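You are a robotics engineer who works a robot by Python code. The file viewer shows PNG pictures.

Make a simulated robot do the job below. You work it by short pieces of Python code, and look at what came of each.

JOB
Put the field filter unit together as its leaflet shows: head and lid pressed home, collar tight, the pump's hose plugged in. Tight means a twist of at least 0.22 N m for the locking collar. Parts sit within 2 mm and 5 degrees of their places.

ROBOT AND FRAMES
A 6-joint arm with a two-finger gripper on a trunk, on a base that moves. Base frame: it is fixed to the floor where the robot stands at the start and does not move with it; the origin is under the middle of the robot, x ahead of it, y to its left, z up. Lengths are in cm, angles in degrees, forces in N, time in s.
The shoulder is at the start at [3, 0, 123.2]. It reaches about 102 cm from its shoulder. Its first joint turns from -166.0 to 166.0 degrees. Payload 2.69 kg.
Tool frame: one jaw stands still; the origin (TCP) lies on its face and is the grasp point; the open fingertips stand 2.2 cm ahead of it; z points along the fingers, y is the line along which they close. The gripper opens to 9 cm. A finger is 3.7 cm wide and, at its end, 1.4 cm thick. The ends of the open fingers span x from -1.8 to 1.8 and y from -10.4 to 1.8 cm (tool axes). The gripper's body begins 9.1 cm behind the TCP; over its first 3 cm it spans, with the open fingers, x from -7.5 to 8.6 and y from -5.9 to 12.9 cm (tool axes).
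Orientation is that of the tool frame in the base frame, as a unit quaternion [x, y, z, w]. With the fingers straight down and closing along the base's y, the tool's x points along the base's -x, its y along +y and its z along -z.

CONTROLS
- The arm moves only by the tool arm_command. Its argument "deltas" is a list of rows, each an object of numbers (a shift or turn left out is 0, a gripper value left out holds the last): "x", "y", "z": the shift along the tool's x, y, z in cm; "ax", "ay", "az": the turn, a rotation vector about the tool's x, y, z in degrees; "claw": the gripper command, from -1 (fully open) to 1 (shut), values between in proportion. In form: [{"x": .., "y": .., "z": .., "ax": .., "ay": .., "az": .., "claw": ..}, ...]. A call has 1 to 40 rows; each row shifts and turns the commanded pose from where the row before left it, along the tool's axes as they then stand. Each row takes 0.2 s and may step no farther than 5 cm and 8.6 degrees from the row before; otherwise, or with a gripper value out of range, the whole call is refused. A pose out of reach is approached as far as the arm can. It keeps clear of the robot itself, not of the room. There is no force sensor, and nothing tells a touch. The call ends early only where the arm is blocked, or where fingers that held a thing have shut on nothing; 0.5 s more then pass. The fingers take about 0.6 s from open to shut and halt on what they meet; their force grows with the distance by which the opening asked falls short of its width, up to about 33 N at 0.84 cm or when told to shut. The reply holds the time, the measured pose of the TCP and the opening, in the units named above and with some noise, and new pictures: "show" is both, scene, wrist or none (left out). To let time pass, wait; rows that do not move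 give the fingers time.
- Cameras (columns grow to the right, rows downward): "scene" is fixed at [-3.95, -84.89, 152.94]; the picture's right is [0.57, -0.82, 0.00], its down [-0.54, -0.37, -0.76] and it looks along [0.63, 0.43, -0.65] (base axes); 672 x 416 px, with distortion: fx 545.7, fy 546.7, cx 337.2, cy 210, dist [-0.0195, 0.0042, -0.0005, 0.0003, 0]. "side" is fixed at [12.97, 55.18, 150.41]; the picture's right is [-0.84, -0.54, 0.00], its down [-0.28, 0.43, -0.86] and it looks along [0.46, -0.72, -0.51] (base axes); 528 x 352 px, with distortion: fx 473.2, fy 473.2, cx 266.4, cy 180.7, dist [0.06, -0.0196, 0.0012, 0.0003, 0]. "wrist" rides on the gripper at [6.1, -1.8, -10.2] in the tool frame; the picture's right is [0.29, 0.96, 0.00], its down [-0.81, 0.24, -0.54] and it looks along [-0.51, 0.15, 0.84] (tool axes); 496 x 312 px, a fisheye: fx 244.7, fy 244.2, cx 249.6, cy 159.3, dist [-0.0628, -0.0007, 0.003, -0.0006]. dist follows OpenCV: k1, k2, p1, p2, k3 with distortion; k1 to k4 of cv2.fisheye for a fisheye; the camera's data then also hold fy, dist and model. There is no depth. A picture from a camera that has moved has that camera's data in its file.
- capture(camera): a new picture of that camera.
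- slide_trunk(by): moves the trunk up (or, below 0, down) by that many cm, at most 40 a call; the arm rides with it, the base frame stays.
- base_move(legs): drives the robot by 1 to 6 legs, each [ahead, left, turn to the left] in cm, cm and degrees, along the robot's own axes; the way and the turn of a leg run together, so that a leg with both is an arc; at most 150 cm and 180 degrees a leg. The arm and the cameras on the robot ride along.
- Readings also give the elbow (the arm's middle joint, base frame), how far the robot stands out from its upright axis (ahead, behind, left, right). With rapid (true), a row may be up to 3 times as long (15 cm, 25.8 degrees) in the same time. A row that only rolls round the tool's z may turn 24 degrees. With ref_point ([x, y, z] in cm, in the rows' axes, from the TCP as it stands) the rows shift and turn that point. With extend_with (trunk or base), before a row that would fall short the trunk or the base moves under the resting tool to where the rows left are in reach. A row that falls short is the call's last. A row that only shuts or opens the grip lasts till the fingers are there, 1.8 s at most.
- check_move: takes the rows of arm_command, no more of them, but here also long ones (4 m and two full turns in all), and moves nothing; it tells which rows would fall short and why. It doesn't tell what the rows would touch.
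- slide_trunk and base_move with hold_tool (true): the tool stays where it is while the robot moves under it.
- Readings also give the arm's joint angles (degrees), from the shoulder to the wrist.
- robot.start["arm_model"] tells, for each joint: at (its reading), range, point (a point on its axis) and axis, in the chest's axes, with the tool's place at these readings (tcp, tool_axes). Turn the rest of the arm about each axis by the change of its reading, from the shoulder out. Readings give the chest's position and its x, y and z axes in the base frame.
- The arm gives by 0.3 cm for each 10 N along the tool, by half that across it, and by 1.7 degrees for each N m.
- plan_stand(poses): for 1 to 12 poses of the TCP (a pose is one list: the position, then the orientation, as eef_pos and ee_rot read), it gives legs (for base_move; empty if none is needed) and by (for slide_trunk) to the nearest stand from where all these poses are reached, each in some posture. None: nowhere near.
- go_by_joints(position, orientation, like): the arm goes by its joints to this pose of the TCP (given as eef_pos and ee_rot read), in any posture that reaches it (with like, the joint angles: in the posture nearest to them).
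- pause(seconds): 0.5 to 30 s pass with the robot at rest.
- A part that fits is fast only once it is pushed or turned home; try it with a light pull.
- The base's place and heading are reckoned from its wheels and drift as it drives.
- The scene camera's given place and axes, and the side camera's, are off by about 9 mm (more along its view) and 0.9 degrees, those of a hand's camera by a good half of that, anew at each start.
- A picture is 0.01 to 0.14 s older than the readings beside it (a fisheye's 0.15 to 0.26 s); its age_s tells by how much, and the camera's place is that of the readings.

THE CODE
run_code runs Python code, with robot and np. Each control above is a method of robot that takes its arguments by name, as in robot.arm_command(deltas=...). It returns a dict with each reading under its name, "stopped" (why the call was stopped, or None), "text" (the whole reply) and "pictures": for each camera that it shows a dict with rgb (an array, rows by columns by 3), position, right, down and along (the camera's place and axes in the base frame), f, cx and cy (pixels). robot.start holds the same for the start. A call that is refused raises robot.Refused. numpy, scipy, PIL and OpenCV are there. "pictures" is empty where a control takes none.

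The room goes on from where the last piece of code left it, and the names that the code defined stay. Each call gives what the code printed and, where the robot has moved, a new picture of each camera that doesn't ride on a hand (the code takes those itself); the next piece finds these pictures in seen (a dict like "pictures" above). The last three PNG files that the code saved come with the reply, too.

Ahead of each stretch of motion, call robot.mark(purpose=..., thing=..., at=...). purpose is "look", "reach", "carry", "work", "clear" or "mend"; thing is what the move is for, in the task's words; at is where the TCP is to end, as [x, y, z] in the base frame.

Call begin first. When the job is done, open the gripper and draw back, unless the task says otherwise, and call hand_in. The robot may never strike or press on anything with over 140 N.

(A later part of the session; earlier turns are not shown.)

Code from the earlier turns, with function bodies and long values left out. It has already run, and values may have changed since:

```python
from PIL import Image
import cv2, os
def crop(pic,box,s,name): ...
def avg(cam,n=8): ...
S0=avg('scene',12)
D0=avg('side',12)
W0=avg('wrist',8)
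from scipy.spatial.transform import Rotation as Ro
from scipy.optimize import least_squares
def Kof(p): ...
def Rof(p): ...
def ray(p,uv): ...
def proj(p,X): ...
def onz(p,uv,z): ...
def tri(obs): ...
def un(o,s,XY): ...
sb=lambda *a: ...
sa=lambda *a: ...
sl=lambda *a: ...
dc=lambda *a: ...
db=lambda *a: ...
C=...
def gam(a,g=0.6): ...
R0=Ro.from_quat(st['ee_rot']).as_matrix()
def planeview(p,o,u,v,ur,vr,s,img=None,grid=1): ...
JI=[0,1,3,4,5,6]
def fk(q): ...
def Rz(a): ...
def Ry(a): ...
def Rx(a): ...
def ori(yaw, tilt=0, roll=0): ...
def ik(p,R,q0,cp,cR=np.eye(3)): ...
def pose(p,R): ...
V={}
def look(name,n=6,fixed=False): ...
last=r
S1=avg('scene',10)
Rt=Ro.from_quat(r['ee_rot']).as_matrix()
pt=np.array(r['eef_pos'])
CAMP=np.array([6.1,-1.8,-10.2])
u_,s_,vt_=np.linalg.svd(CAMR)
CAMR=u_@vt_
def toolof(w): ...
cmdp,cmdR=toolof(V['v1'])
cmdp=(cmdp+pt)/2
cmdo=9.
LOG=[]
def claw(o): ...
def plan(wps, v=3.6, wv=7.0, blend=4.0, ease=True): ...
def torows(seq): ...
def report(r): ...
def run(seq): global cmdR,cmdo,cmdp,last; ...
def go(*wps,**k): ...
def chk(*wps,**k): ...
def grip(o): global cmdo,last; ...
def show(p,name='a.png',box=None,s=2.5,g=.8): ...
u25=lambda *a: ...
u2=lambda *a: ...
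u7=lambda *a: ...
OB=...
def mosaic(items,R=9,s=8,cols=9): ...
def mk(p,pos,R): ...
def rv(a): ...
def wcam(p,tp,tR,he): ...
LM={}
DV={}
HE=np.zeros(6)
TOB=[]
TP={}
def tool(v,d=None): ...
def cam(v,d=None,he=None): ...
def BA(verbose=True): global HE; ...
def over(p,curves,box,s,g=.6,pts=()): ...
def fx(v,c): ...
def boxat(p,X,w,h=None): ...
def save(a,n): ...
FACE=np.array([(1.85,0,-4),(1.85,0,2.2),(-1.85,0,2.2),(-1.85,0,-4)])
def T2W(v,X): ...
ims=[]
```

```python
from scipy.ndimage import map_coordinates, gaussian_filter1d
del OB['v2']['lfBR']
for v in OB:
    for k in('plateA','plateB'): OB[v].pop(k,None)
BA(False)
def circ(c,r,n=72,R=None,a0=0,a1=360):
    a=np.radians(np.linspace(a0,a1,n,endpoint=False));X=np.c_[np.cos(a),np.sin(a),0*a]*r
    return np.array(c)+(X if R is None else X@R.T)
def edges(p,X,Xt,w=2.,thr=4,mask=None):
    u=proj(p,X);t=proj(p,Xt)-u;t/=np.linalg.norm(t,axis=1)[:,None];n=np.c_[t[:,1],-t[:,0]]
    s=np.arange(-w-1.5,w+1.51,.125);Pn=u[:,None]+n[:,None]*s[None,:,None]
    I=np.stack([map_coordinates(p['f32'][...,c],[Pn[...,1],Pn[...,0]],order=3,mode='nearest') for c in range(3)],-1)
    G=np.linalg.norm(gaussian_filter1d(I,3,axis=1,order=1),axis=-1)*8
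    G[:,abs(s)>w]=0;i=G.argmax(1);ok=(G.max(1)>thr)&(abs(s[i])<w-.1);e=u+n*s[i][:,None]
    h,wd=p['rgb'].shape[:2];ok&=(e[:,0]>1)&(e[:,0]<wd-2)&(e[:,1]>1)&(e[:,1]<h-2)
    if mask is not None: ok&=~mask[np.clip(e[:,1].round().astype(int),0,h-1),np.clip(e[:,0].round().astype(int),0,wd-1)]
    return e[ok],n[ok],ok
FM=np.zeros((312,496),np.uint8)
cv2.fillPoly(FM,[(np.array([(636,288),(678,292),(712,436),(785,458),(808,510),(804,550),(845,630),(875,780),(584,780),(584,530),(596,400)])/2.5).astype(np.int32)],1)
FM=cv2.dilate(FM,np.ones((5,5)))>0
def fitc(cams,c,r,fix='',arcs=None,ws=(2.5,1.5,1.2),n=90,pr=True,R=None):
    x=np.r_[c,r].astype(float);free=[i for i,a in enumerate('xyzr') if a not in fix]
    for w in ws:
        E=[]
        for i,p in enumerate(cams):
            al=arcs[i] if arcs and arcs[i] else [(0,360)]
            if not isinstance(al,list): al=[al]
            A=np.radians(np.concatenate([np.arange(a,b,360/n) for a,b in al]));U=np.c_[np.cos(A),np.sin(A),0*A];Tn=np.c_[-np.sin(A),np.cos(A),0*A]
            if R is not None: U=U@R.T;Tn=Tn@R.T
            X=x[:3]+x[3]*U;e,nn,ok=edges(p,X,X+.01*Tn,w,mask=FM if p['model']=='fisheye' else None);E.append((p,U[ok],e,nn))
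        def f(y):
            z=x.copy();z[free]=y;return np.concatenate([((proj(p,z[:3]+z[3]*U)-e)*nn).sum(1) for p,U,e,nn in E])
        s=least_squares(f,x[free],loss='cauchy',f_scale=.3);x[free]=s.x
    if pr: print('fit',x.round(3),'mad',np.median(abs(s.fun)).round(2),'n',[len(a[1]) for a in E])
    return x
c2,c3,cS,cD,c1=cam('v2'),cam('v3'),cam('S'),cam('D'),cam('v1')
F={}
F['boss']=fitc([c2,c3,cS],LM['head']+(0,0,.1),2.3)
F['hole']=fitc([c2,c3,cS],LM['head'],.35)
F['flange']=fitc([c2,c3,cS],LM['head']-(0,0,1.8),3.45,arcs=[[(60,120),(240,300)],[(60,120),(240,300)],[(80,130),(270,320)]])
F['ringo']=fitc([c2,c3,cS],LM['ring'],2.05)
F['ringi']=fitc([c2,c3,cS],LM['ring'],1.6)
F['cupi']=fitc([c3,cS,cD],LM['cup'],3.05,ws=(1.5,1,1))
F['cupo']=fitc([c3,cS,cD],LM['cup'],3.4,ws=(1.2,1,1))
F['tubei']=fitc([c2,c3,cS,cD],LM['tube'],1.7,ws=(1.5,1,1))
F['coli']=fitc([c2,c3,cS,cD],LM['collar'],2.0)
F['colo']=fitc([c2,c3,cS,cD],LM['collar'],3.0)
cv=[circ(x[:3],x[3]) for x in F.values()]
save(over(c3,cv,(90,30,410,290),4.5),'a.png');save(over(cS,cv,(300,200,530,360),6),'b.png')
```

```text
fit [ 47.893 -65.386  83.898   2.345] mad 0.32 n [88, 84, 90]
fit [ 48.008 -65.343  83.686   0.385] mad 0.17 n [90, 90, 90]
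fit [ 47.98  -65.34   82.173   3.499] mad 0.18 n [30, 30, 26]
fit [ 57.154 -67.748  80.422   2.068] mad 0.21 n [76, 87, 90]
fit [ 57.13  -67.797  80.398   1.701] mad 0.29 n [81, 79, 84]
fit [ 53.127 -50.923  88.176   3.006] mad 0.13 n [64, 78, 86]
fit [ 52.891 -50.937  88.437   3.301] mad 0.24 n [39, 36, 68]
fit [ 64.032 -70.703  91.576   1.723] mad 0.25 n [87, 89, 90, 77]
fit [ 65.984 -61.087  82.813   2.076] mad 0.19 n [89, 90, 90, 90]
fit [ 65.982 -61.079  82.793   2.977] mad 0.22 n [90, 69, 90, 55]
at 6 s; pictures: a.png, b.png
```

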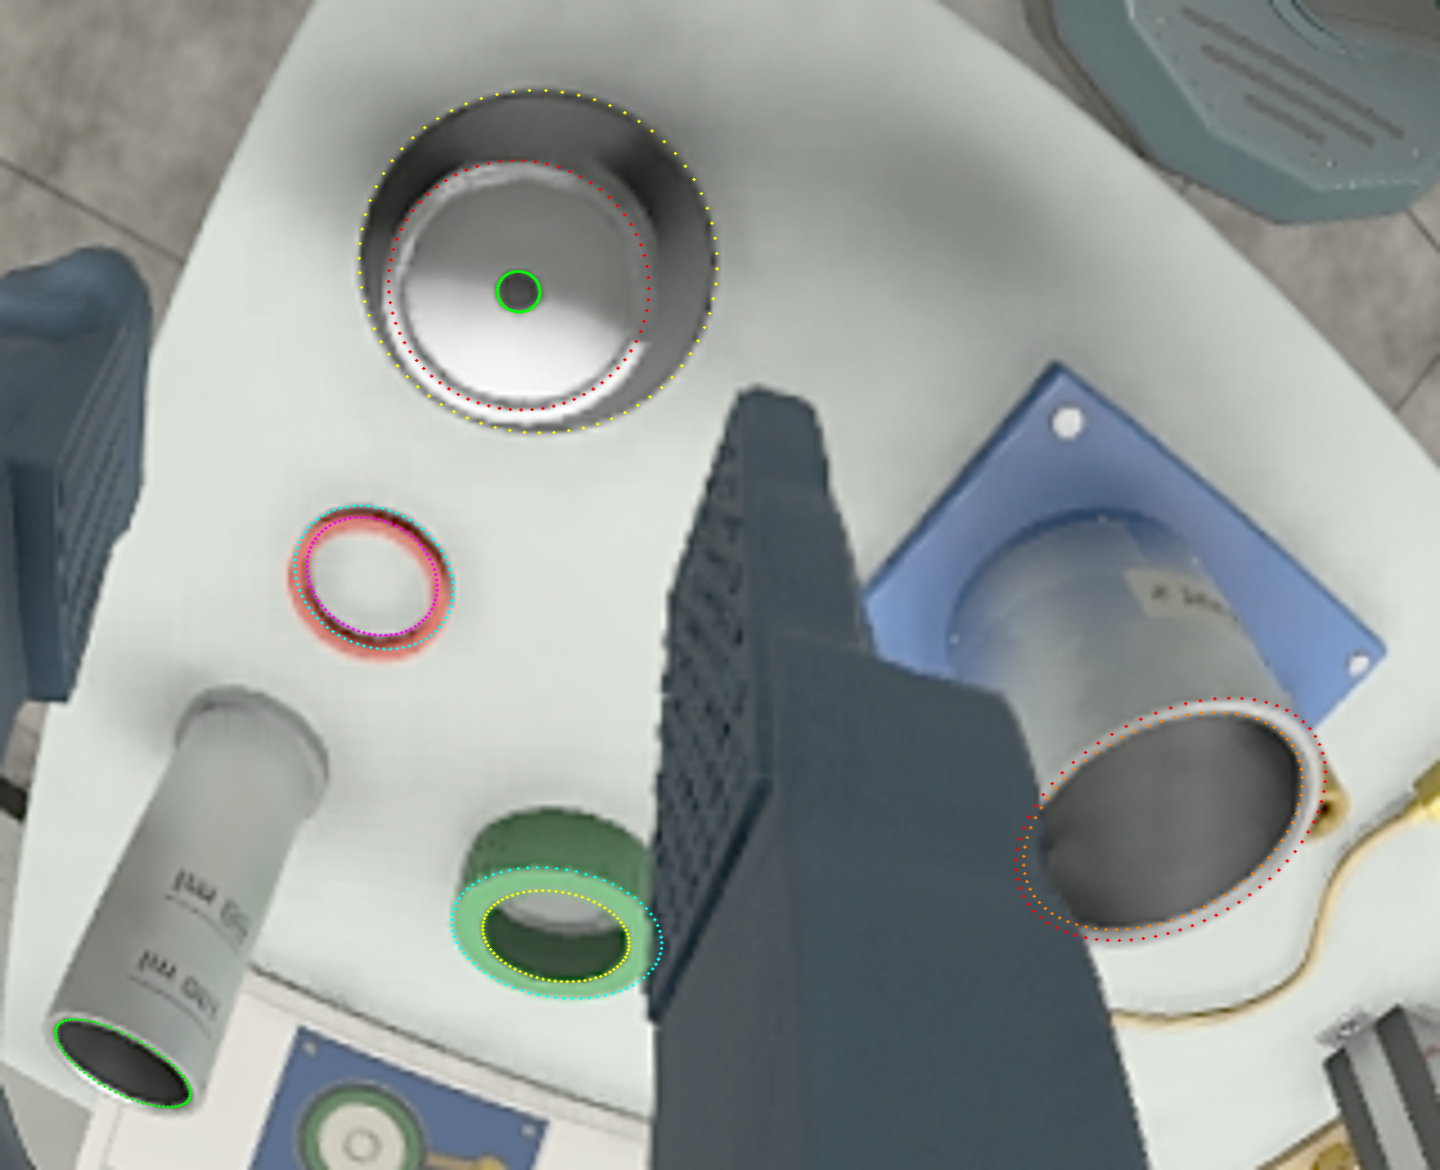

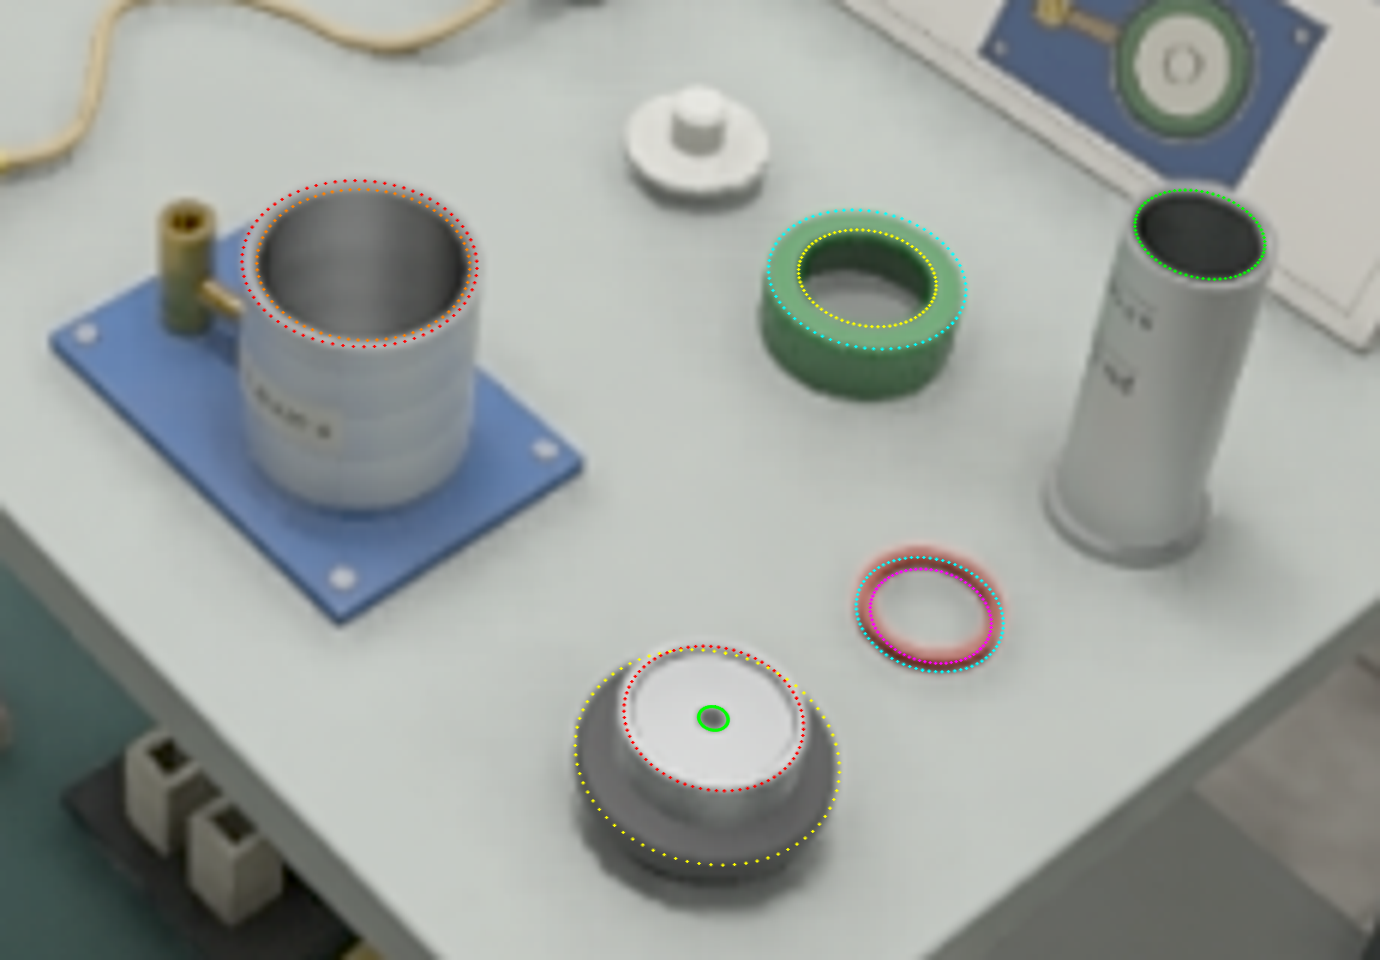

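```python
def tcam(v): return wcam(V[v],np.zeros(3),np.eye(3),HE)
def jaw(v,x=1.6,yr=(-12,3),zr=(-11,4),s=45): return planeview(tcam(v),[x,0,0],[0,1,0],[0,0,1],yr,zr,s,gam(V[v]['rgb'],.45))
def jawS(v,c='S',x=1.6,yr=(-12,3),zr=(-11,4),s=45):
    tp,tR=tool(v);p=fx(v,c);return planeview(p,tp+tR[:,0]*x,tR[:,1],tR[:,2],yr,zr,s,gam(p['rgb'],.45))
save(np.vstack([np.hstack([jaw('v1'),jaw('v3')]),np.hstack([jawS('v1'),jawS('v3')])]),'a.png')
```

```text
at 6 s; pictures: a.png
```

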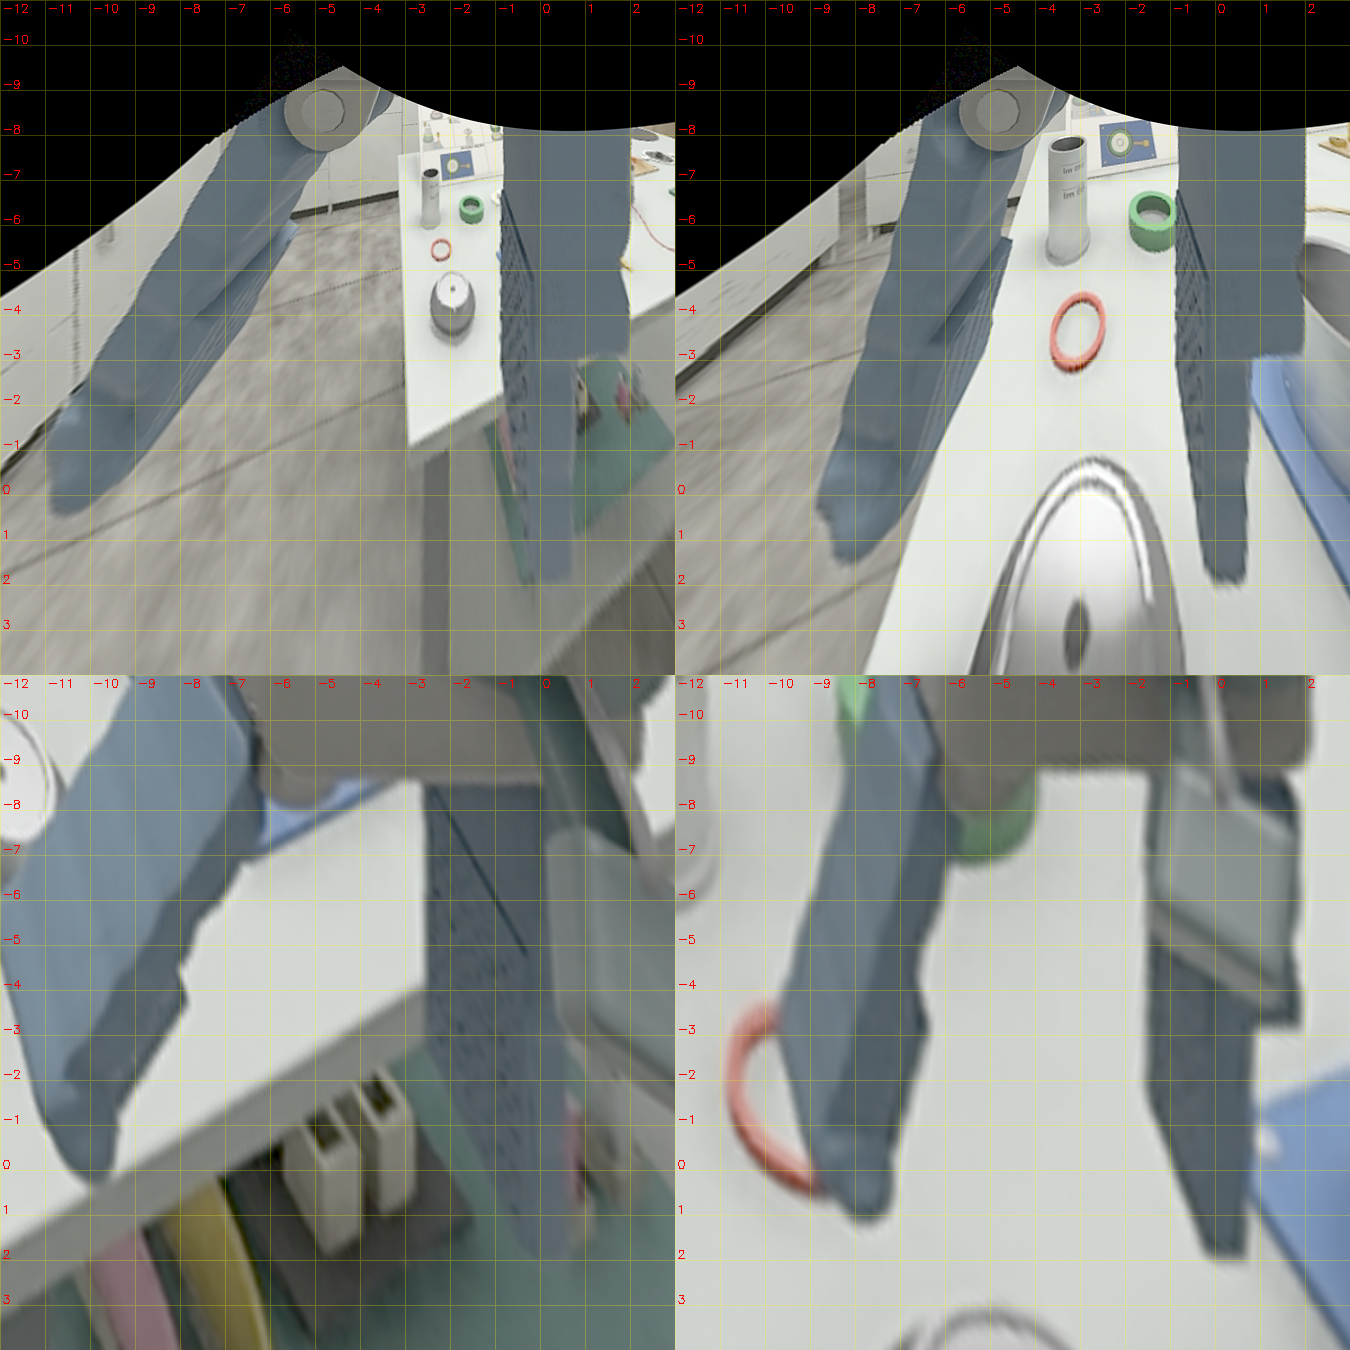

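```python
cmdp=cmdp+np.array([.2,-.12,.3])
robot.mark(purpose='reach',thing='head',at=[48,-62.6,84.6])
go(((48,-62.3,86.5),None,6.1),((48,-62.55,84.65),None,5.8),v=2.5)
p=look('v4',fixed=True);show(p,'a.png')
c4=cam('v4');h=fitc([c4],F['hole'][:3],F['hole'][3],fix='z',ws=(4,2,1))
save(np.hstack([jaw('v4'),jawS('v4')]),'b.png')
save(np.hstack([over(fx('v4',c),[T2W('v4',FACE)],boxat(fx('v4',c),LM['head'],w),700/w) for c,w in(('S',100),('D',70))]),'c.png')
```

```text
t 7.8 cmd [ 48.   -62.55  84.65] eef-cmd [-0.06  0.22 -0.18] cam-cmd [0.11 0.03 0.11] rot [ 0.   -0.11 -0.11] [-0.12 -0.1   0.03] open 5.87 q [58.9, 56.5, 0.0, 103.4, 0.0, 19.8, -58.5] chest [17.6, -17.54, 123.16]  
fit [ 48.023 -65.619  83.686   0.249] mad 0.13 n [45]
at 8 s; pictures: scene, side, a.png, b.png, c.png
```

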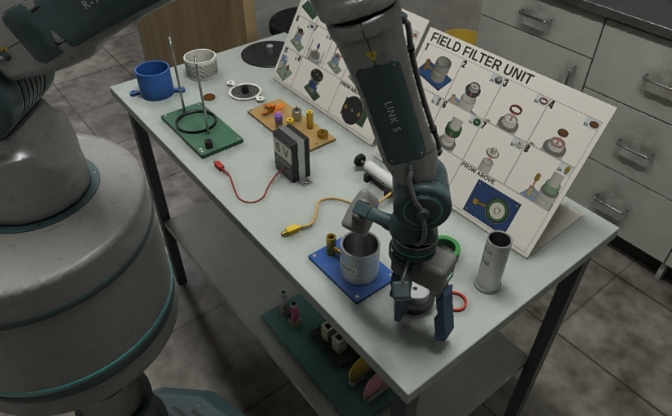

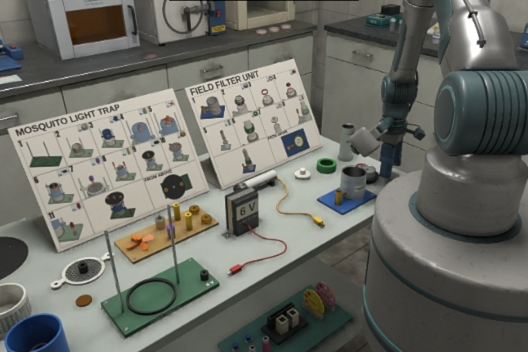

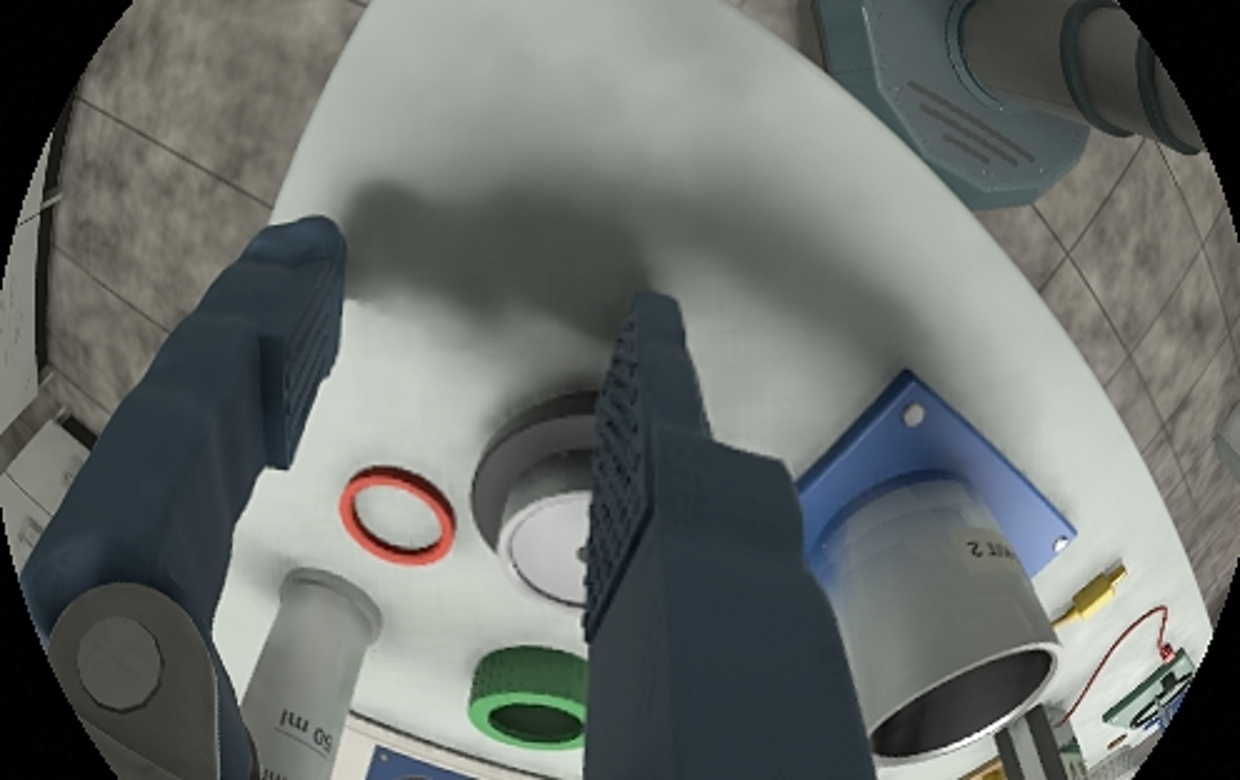

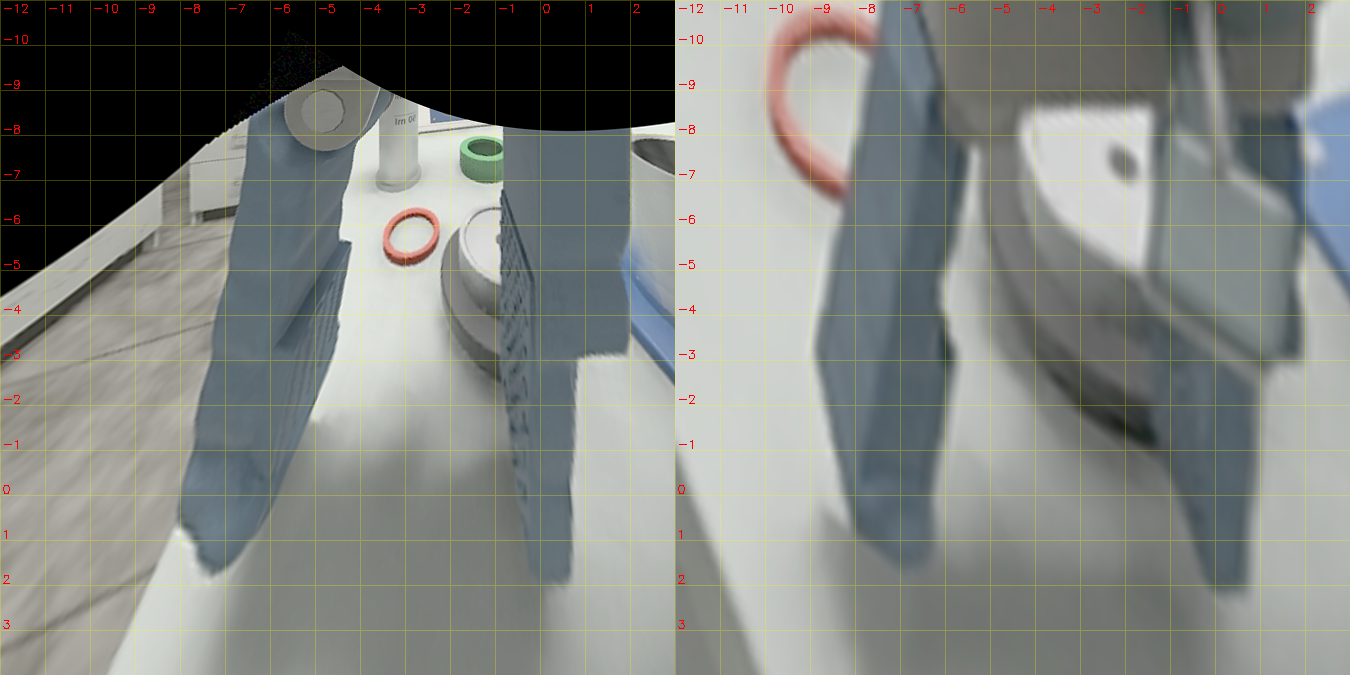

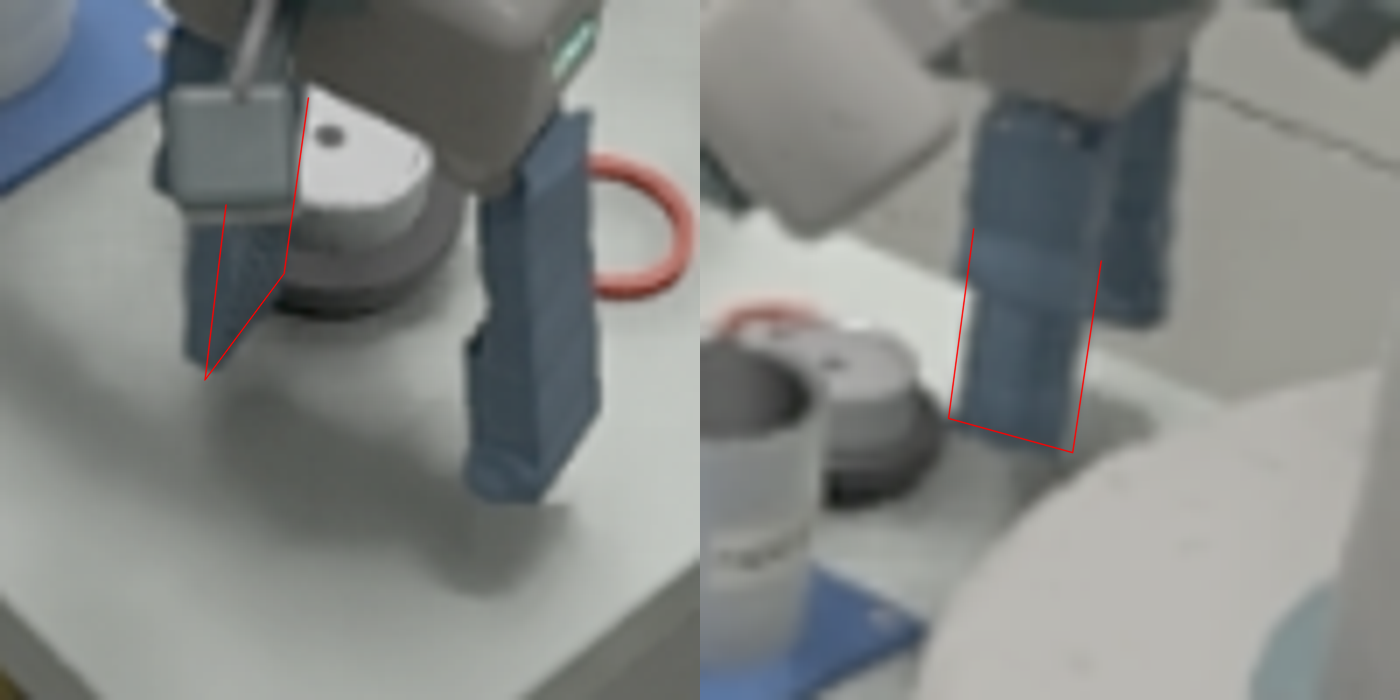

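```python
OB['v4']=dict(ring=u25(398,515),collar=u25(535,720),scB=u25(913,413),scA=u25(1061,545))
BA(False)
c4=cam('v4');s4=fx('v4','S');d4=fx('v4','D')
b=boxat(s4,LM['head'],100);uS=un(b[:2],7,(329,135));b=boxat(d4,LM['head'],70);uD=un(b[:2],10,(134,363))
X,e=tri([(s4,uS),(d4,uD),(c4,u25(588,556))]);print(X,e)
hb=fitc([c4],X+(0,0,.15),2.45,fix='z',arcs=[(170,350)],ws=(2,1,1))
hf=fitc([c4],X-(0,0,1.5),3.5,fix='z',arcs=[(170,290)],ws=(2,1,1))
save(over(c4,[circ(hb[:3],hb[3]),circ(hf[:3],hf[3]),circ(X,.38)],(120,130,280,270),8),'a.png')
Sn=avg('scene',6)
save(np.vstack([Sn['rgb'],np.clip(np.abs(Sn['f32']-S0['f32'])*3,0,255).astype(np.uint8)]),'b.png')
print(DV['v4'],HE)
```

```text
[ 53.498 -61.766  83.752] [array([ 0.687, -0.414]), array([0.134, 0.06 ]), array([ 1.397, -0.827])]
fit [ 53.67  -61.734  83.902   2.487] mad 0.12 n [32]
fit [ 53.686 -61.612  82.252   3.625] mad 0.12 n [19]
[ 0.002 -0.009 -0.047 -0.108  0.04   0.008] [ 0.007 -0.029  0.218 -0.119 -0.011 -0.059]
at 8 s; pictures: a.png, b.png
```

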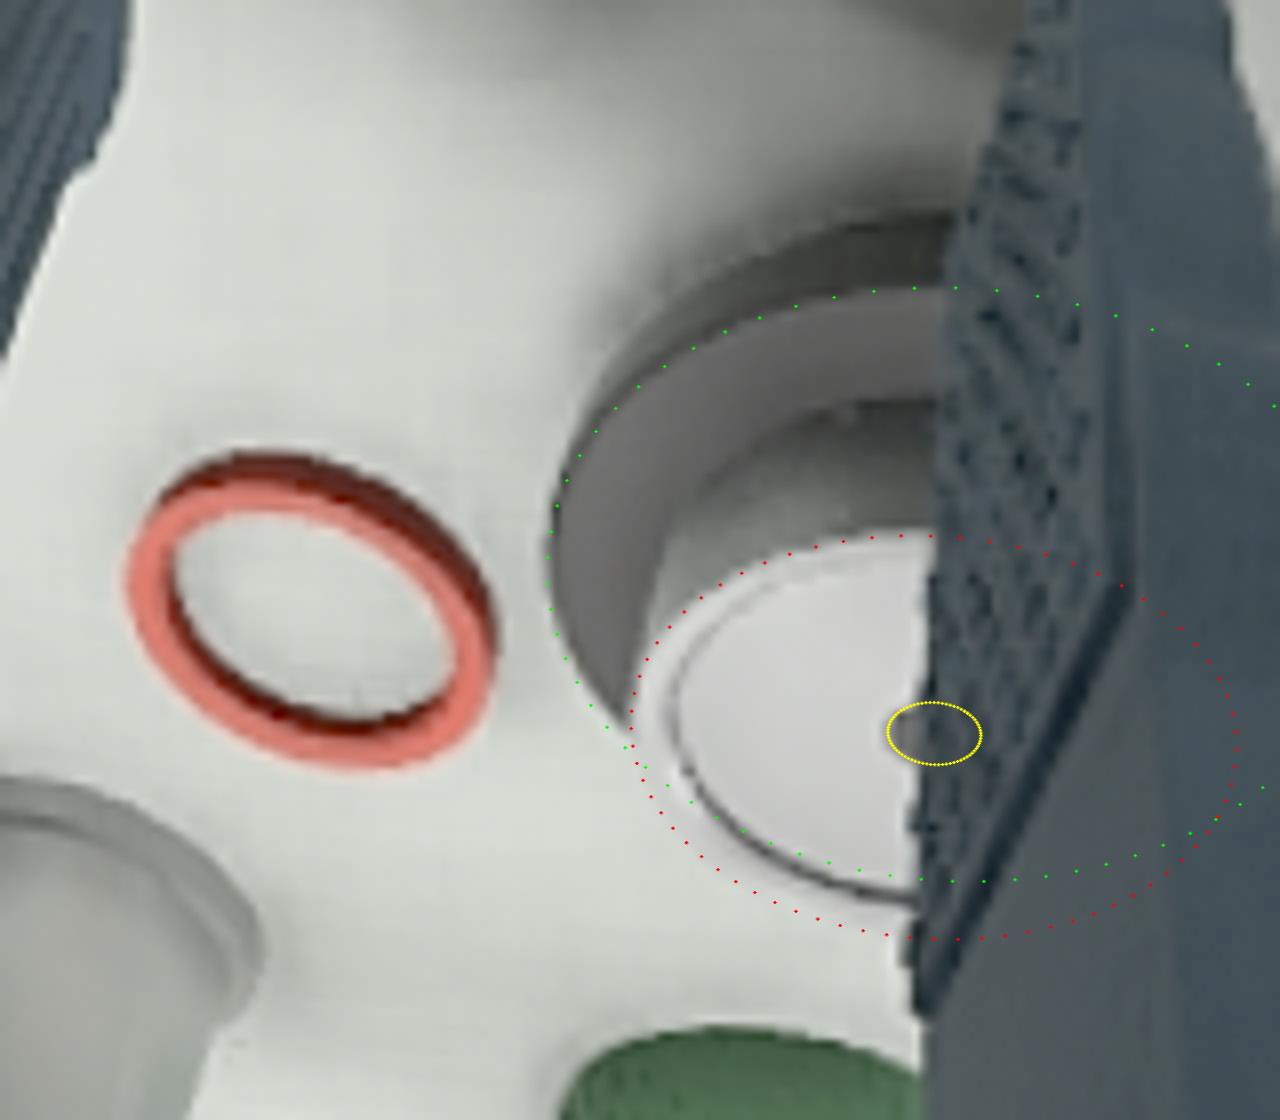

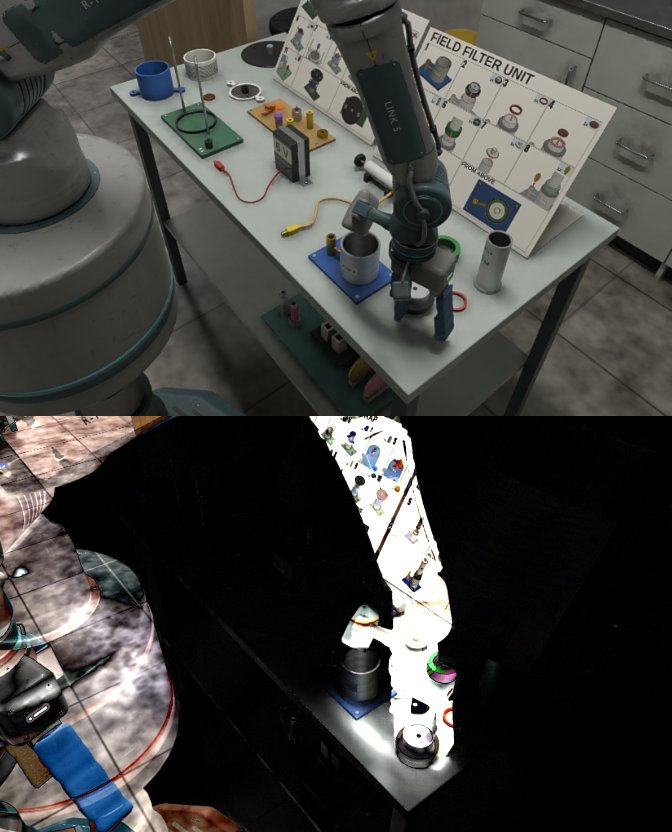

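```python
robot.mark(purpose='mend',thing='head',at=[53.55,-59.05,84.55])
go(((48.3,-58.6,85.2),None,6.3),((53.5,-58.75,85.0),None,6.0),((53.52,-59.05,84.55),None,5.8),v=2.5,blend=1.5)
p=look('v5',fixed=True);show(p,'a.png')
c5=cam('v5');h=fitc([c5],(53.6,-61.77,83.7),.385,fix='z',ws=(4,2,1))
save(np.hstack([jaw('v5'),jawS('v5')]),'b.png')
```

```text
t 9.6 cmd [ 53.52 -59.05  84.55] eef-cmd [ 0.01 -0.02 -0.11] cam-cmd [ 0.01 -0.14 -0.09] rot [-0.11  0.23 -0.11] [-0.07  0.18 -0.23] open 5.81 q [52.0, 57.0, 0.0, 102.3, -0.6, 20.6, -51.0] chest [17.61, -17.46, 123.12]  
fit [ 53.305 -61.867  83.7     0.4  ] mad 0.17 n [89]
at 10 s; pictures: scene, side, a.png, b.png
```

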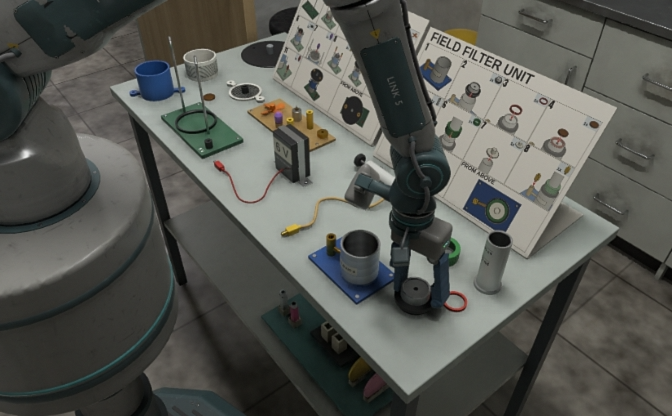

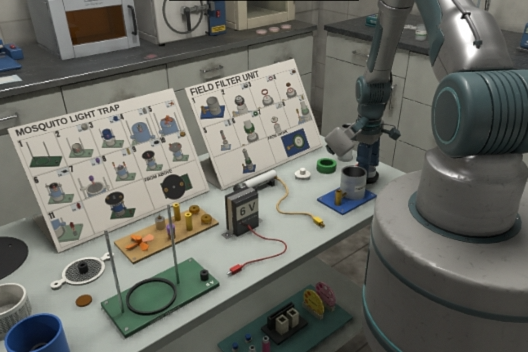

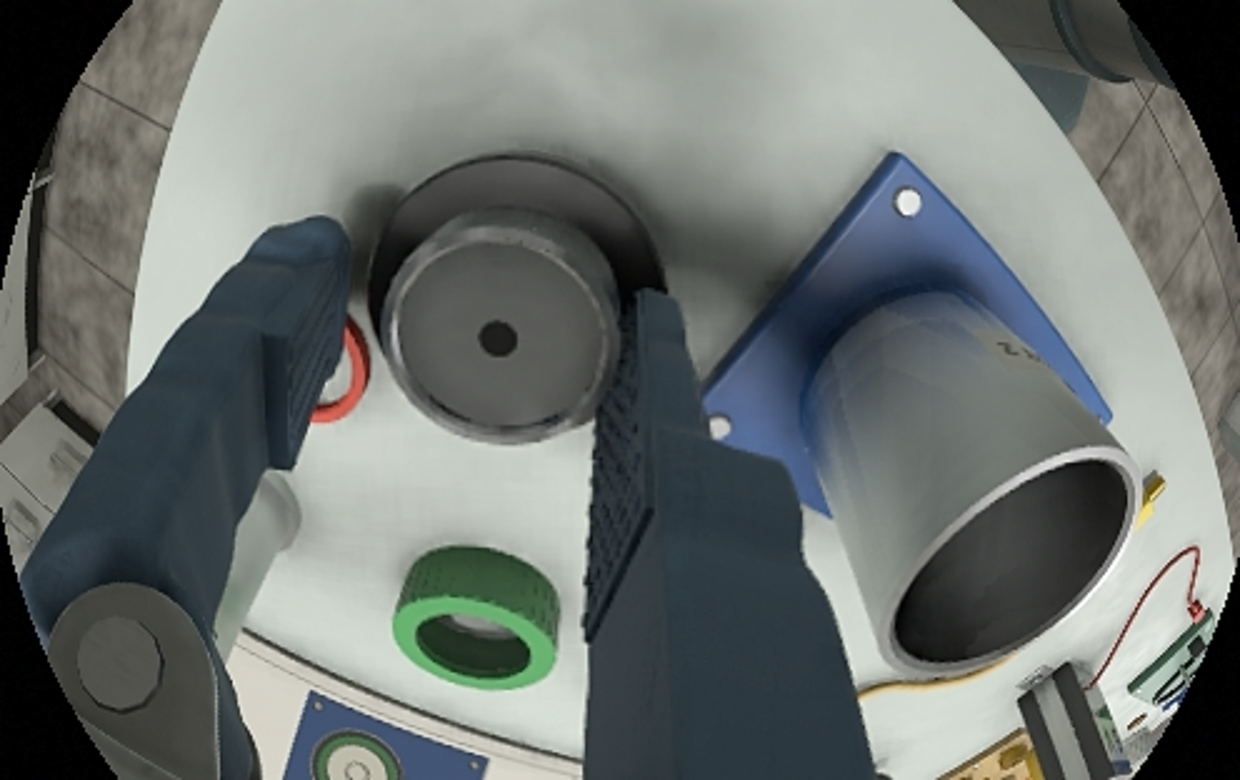

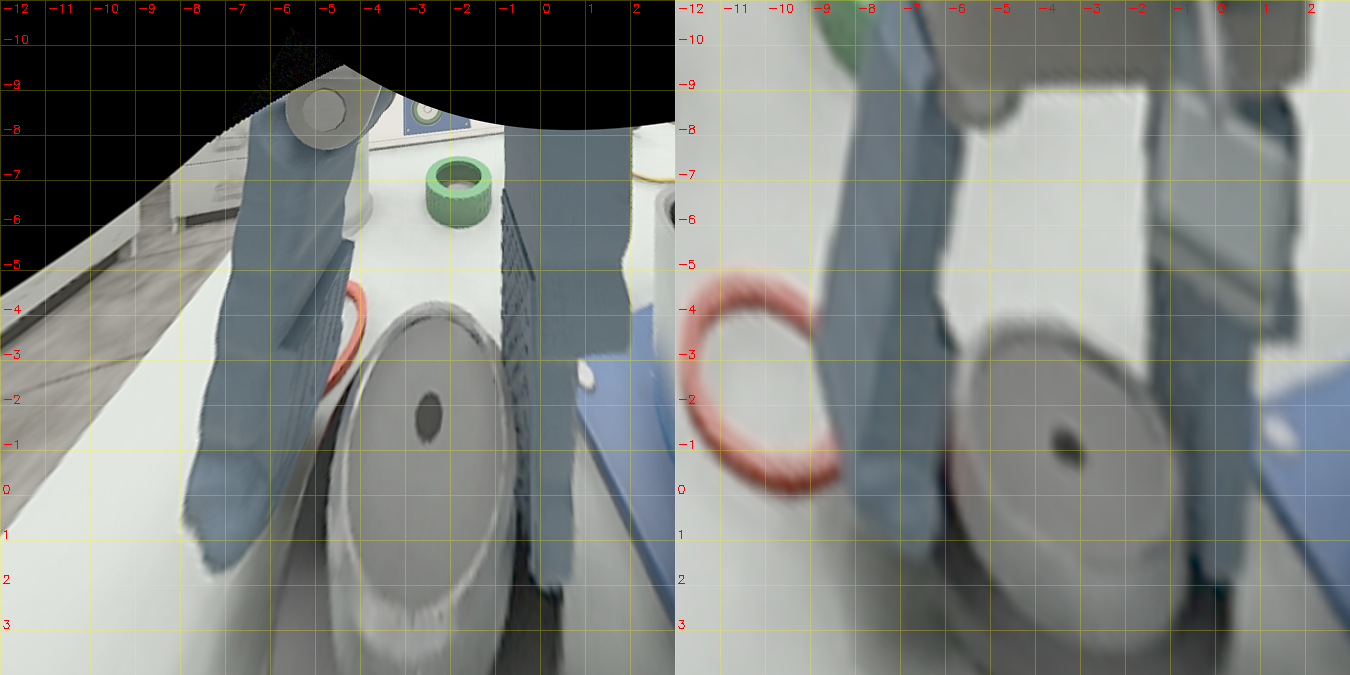

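```python
robot.mark(purpose='reach',thing='head',at=[53.52,-59.05,84.55])
grip(0)
p=look('v6',fixed=True);show(p,'a.png')
save(np.hstack([jaw('v6'),jawS('v6')]),'b.png')
for v in('v1','v2','v3'): V[v]['cmdp']=V[v]['cmdp']+np.array([.2,-.12,.3])
def tool0(v):
    p=V[v]
    if 't0' not in p:
        tp,tR=toolof(p)
        if 'cmdp' in p:
            tp=(tp+p['eef']+p['cmdp'])/3 if not p.get('loaded') else (tp+p['eef'])/2
            tR=Ro.from_matrix([tR,Ro.from_quat(p['rot']).as_matrix()]).mean().as_matrix()
        p['t0']=(tp,tR)
    return p['t0']
def tool(v,d=None):
    d=DV.get(v,np.zeros(6)) if d is None else d
    tp,tR=tool0(v);return tp+d[:3],rv(d[3:])@tR
def blob(p,uv,r):
    # centre of a round feature by an ellipse fit in the picture
    x=np.r_[uv,r,0,0].astype(float);A=np.radians(np.arange(0,360,10));U=np.c_[np.cos(A),np.sin(A)]
    for w in (min(r*.6,2),1.,1.):
        rr=x[2]+x[3]*np.cos(2*A)+x[4]*np.sin(2*A);s=np.arange(-w-1,w+1.01,.1)
        Pn=x[:2]+U[:,None]*(rr[:,None]+s)[...,None]
        I=np.stack([map_coordinates(p['f32'][...,c],[Pn[...,1],Pn[...,0]],order=3) for c in range(3)],-1)
        G=np.linalg.norm(gaussian_filter1d(I,3,axis=1,order=1),axis=-1);G[:,abs(s)>w]=0;ro=rr+s[G.argmax(1)]
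        B=np.c_[U,np.ones(36),np.cos(2*A),np.sin(2*A)];y=least_squares(lambda y:B@y-ro,[0,0,r,0,0],loss='soft_l1',f_scale=.2).x
        x[:2]+=y[:2];x[2:]=y[2:]
    return x[:2]
OB['v5']=dict(scB=blob(V['v5'],u25(907,201),5.3),scC=u25(718,426),collar=u25(473,646),head2=blob(V['v5'],u25(497,338),7.5),disc=u25(1137,721))
OB['S']['scC']=blob(S0,sb(604,675),2)
s5=fx('v5','S');OB['S']['head2']=blob(s5,proj(s5,(53.5,-61.8,83.7))[0],2.3);print(OB['S']['head2'],uS)
OB['D']['head2']=uD
OB['v4']['scB']=blob(V['v4'],OB['v4']['scB'],4.5)
BA()
```

```text
t 10.9 cmd [ 53.52 -59.05  84.55] eef-cmd [-0.01  0.   -0.06] cam-cmd [-0.07 -0.03  0.06] rot [-0.23  0.11 -0.11] [-0.24  0.09 -0.2 ] open 4.71 q [52.0, 56.8, 0.0, 102.6, -0.6, 20.3, -50.9] chest [17.61, -17.45, 123.12]  
[415.435 288.261] [414.571 287.857]
HE [-0.001 -0.023  0.23  -0.204 -0.01  -0.106] [0.287 0.266 0.387 0.132 0.119 0.177]
v2 [-0.02  0.02 -0.   -0.08  0.03  0.03] rms 0.38 [('tFL', array([-0.4, -1.5]))]
v3 [-0.02 -0.02 -0.01  0.04  0.03 -0.11] rms 0.15 []
v1 [ 0.03  0.02  0.02  0.03 -0.1  -0.  ] rms 0.4 [('disc', array([-0.2, -0.8]))]
v0 [ 0.01  0.07 -0.01  0.1   0.01  0.1 ] rms 0.32 [('scB', array([0.2, 0.8]))]
S [ 0.85  0.16  0.4  -0.58  0.59  0.15] rms 0.21 [('tBR', array([-0. , -0.9]))]
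D [-0.71 -0.04  0.5   0.03 -0.36  0.08] rms 0.2 []
v4 [ 0.01  0.01 -0.01 -0.17 -0.01  0.07] rms 0.29 []
v5 [-0.   -0.03 -0.01  0.06  0.01 -0.01] rms 0.17 []
head [ 47.91 -65.23  83.78]; ring [ 57.04 -67.61  80.68]; tube [ 63.96 -70.55  91.48]; collar [ 65.84 -60.93  82.66]; scB [ 48.16 -53.57  81.19]; scA [ 51.69 -41.92  81.22]; port [ 54.08 -44.02  85.35]; tFR [ 37.48 -69.36  80.35]; tBR [ 92.57 -86.13  80.37]; tFL [71.5  42.11 80.36]; disc [82.54 15.32 80.9 ]; cup [ 52.93 -50.91  88.33]; lid [ 69.82 -53.05  82.9 ]; plugtip [ 52.93 -33.43  81.04]; gA [68.09 17.45 81.44]; gB [62.07 -2.94 81.44]; gC [72.33 -5.97 81.46]; gD [78.44 14.42 81.51]; rod1 [ 72.72  13.83 101.07]; rod2 [ 69.08   1.94 101.14]; lfTL [ 99.11 -37.87 106.87]; lfTR [ 87.87 -78.11 106.88]; lfBR [ 73.99 -74.07  80.62]; lfBL [ 85.15 -33.91  80.64]; woodA [82.52  1.83 81.07]; woodB [92.03 -0.9  80.98]; scC [ 55.34 -55.99  81.57]; head2 [ 53.35 -61.79  83.63];
at 11 s; pictures: scene, side, a.png, b.png
```

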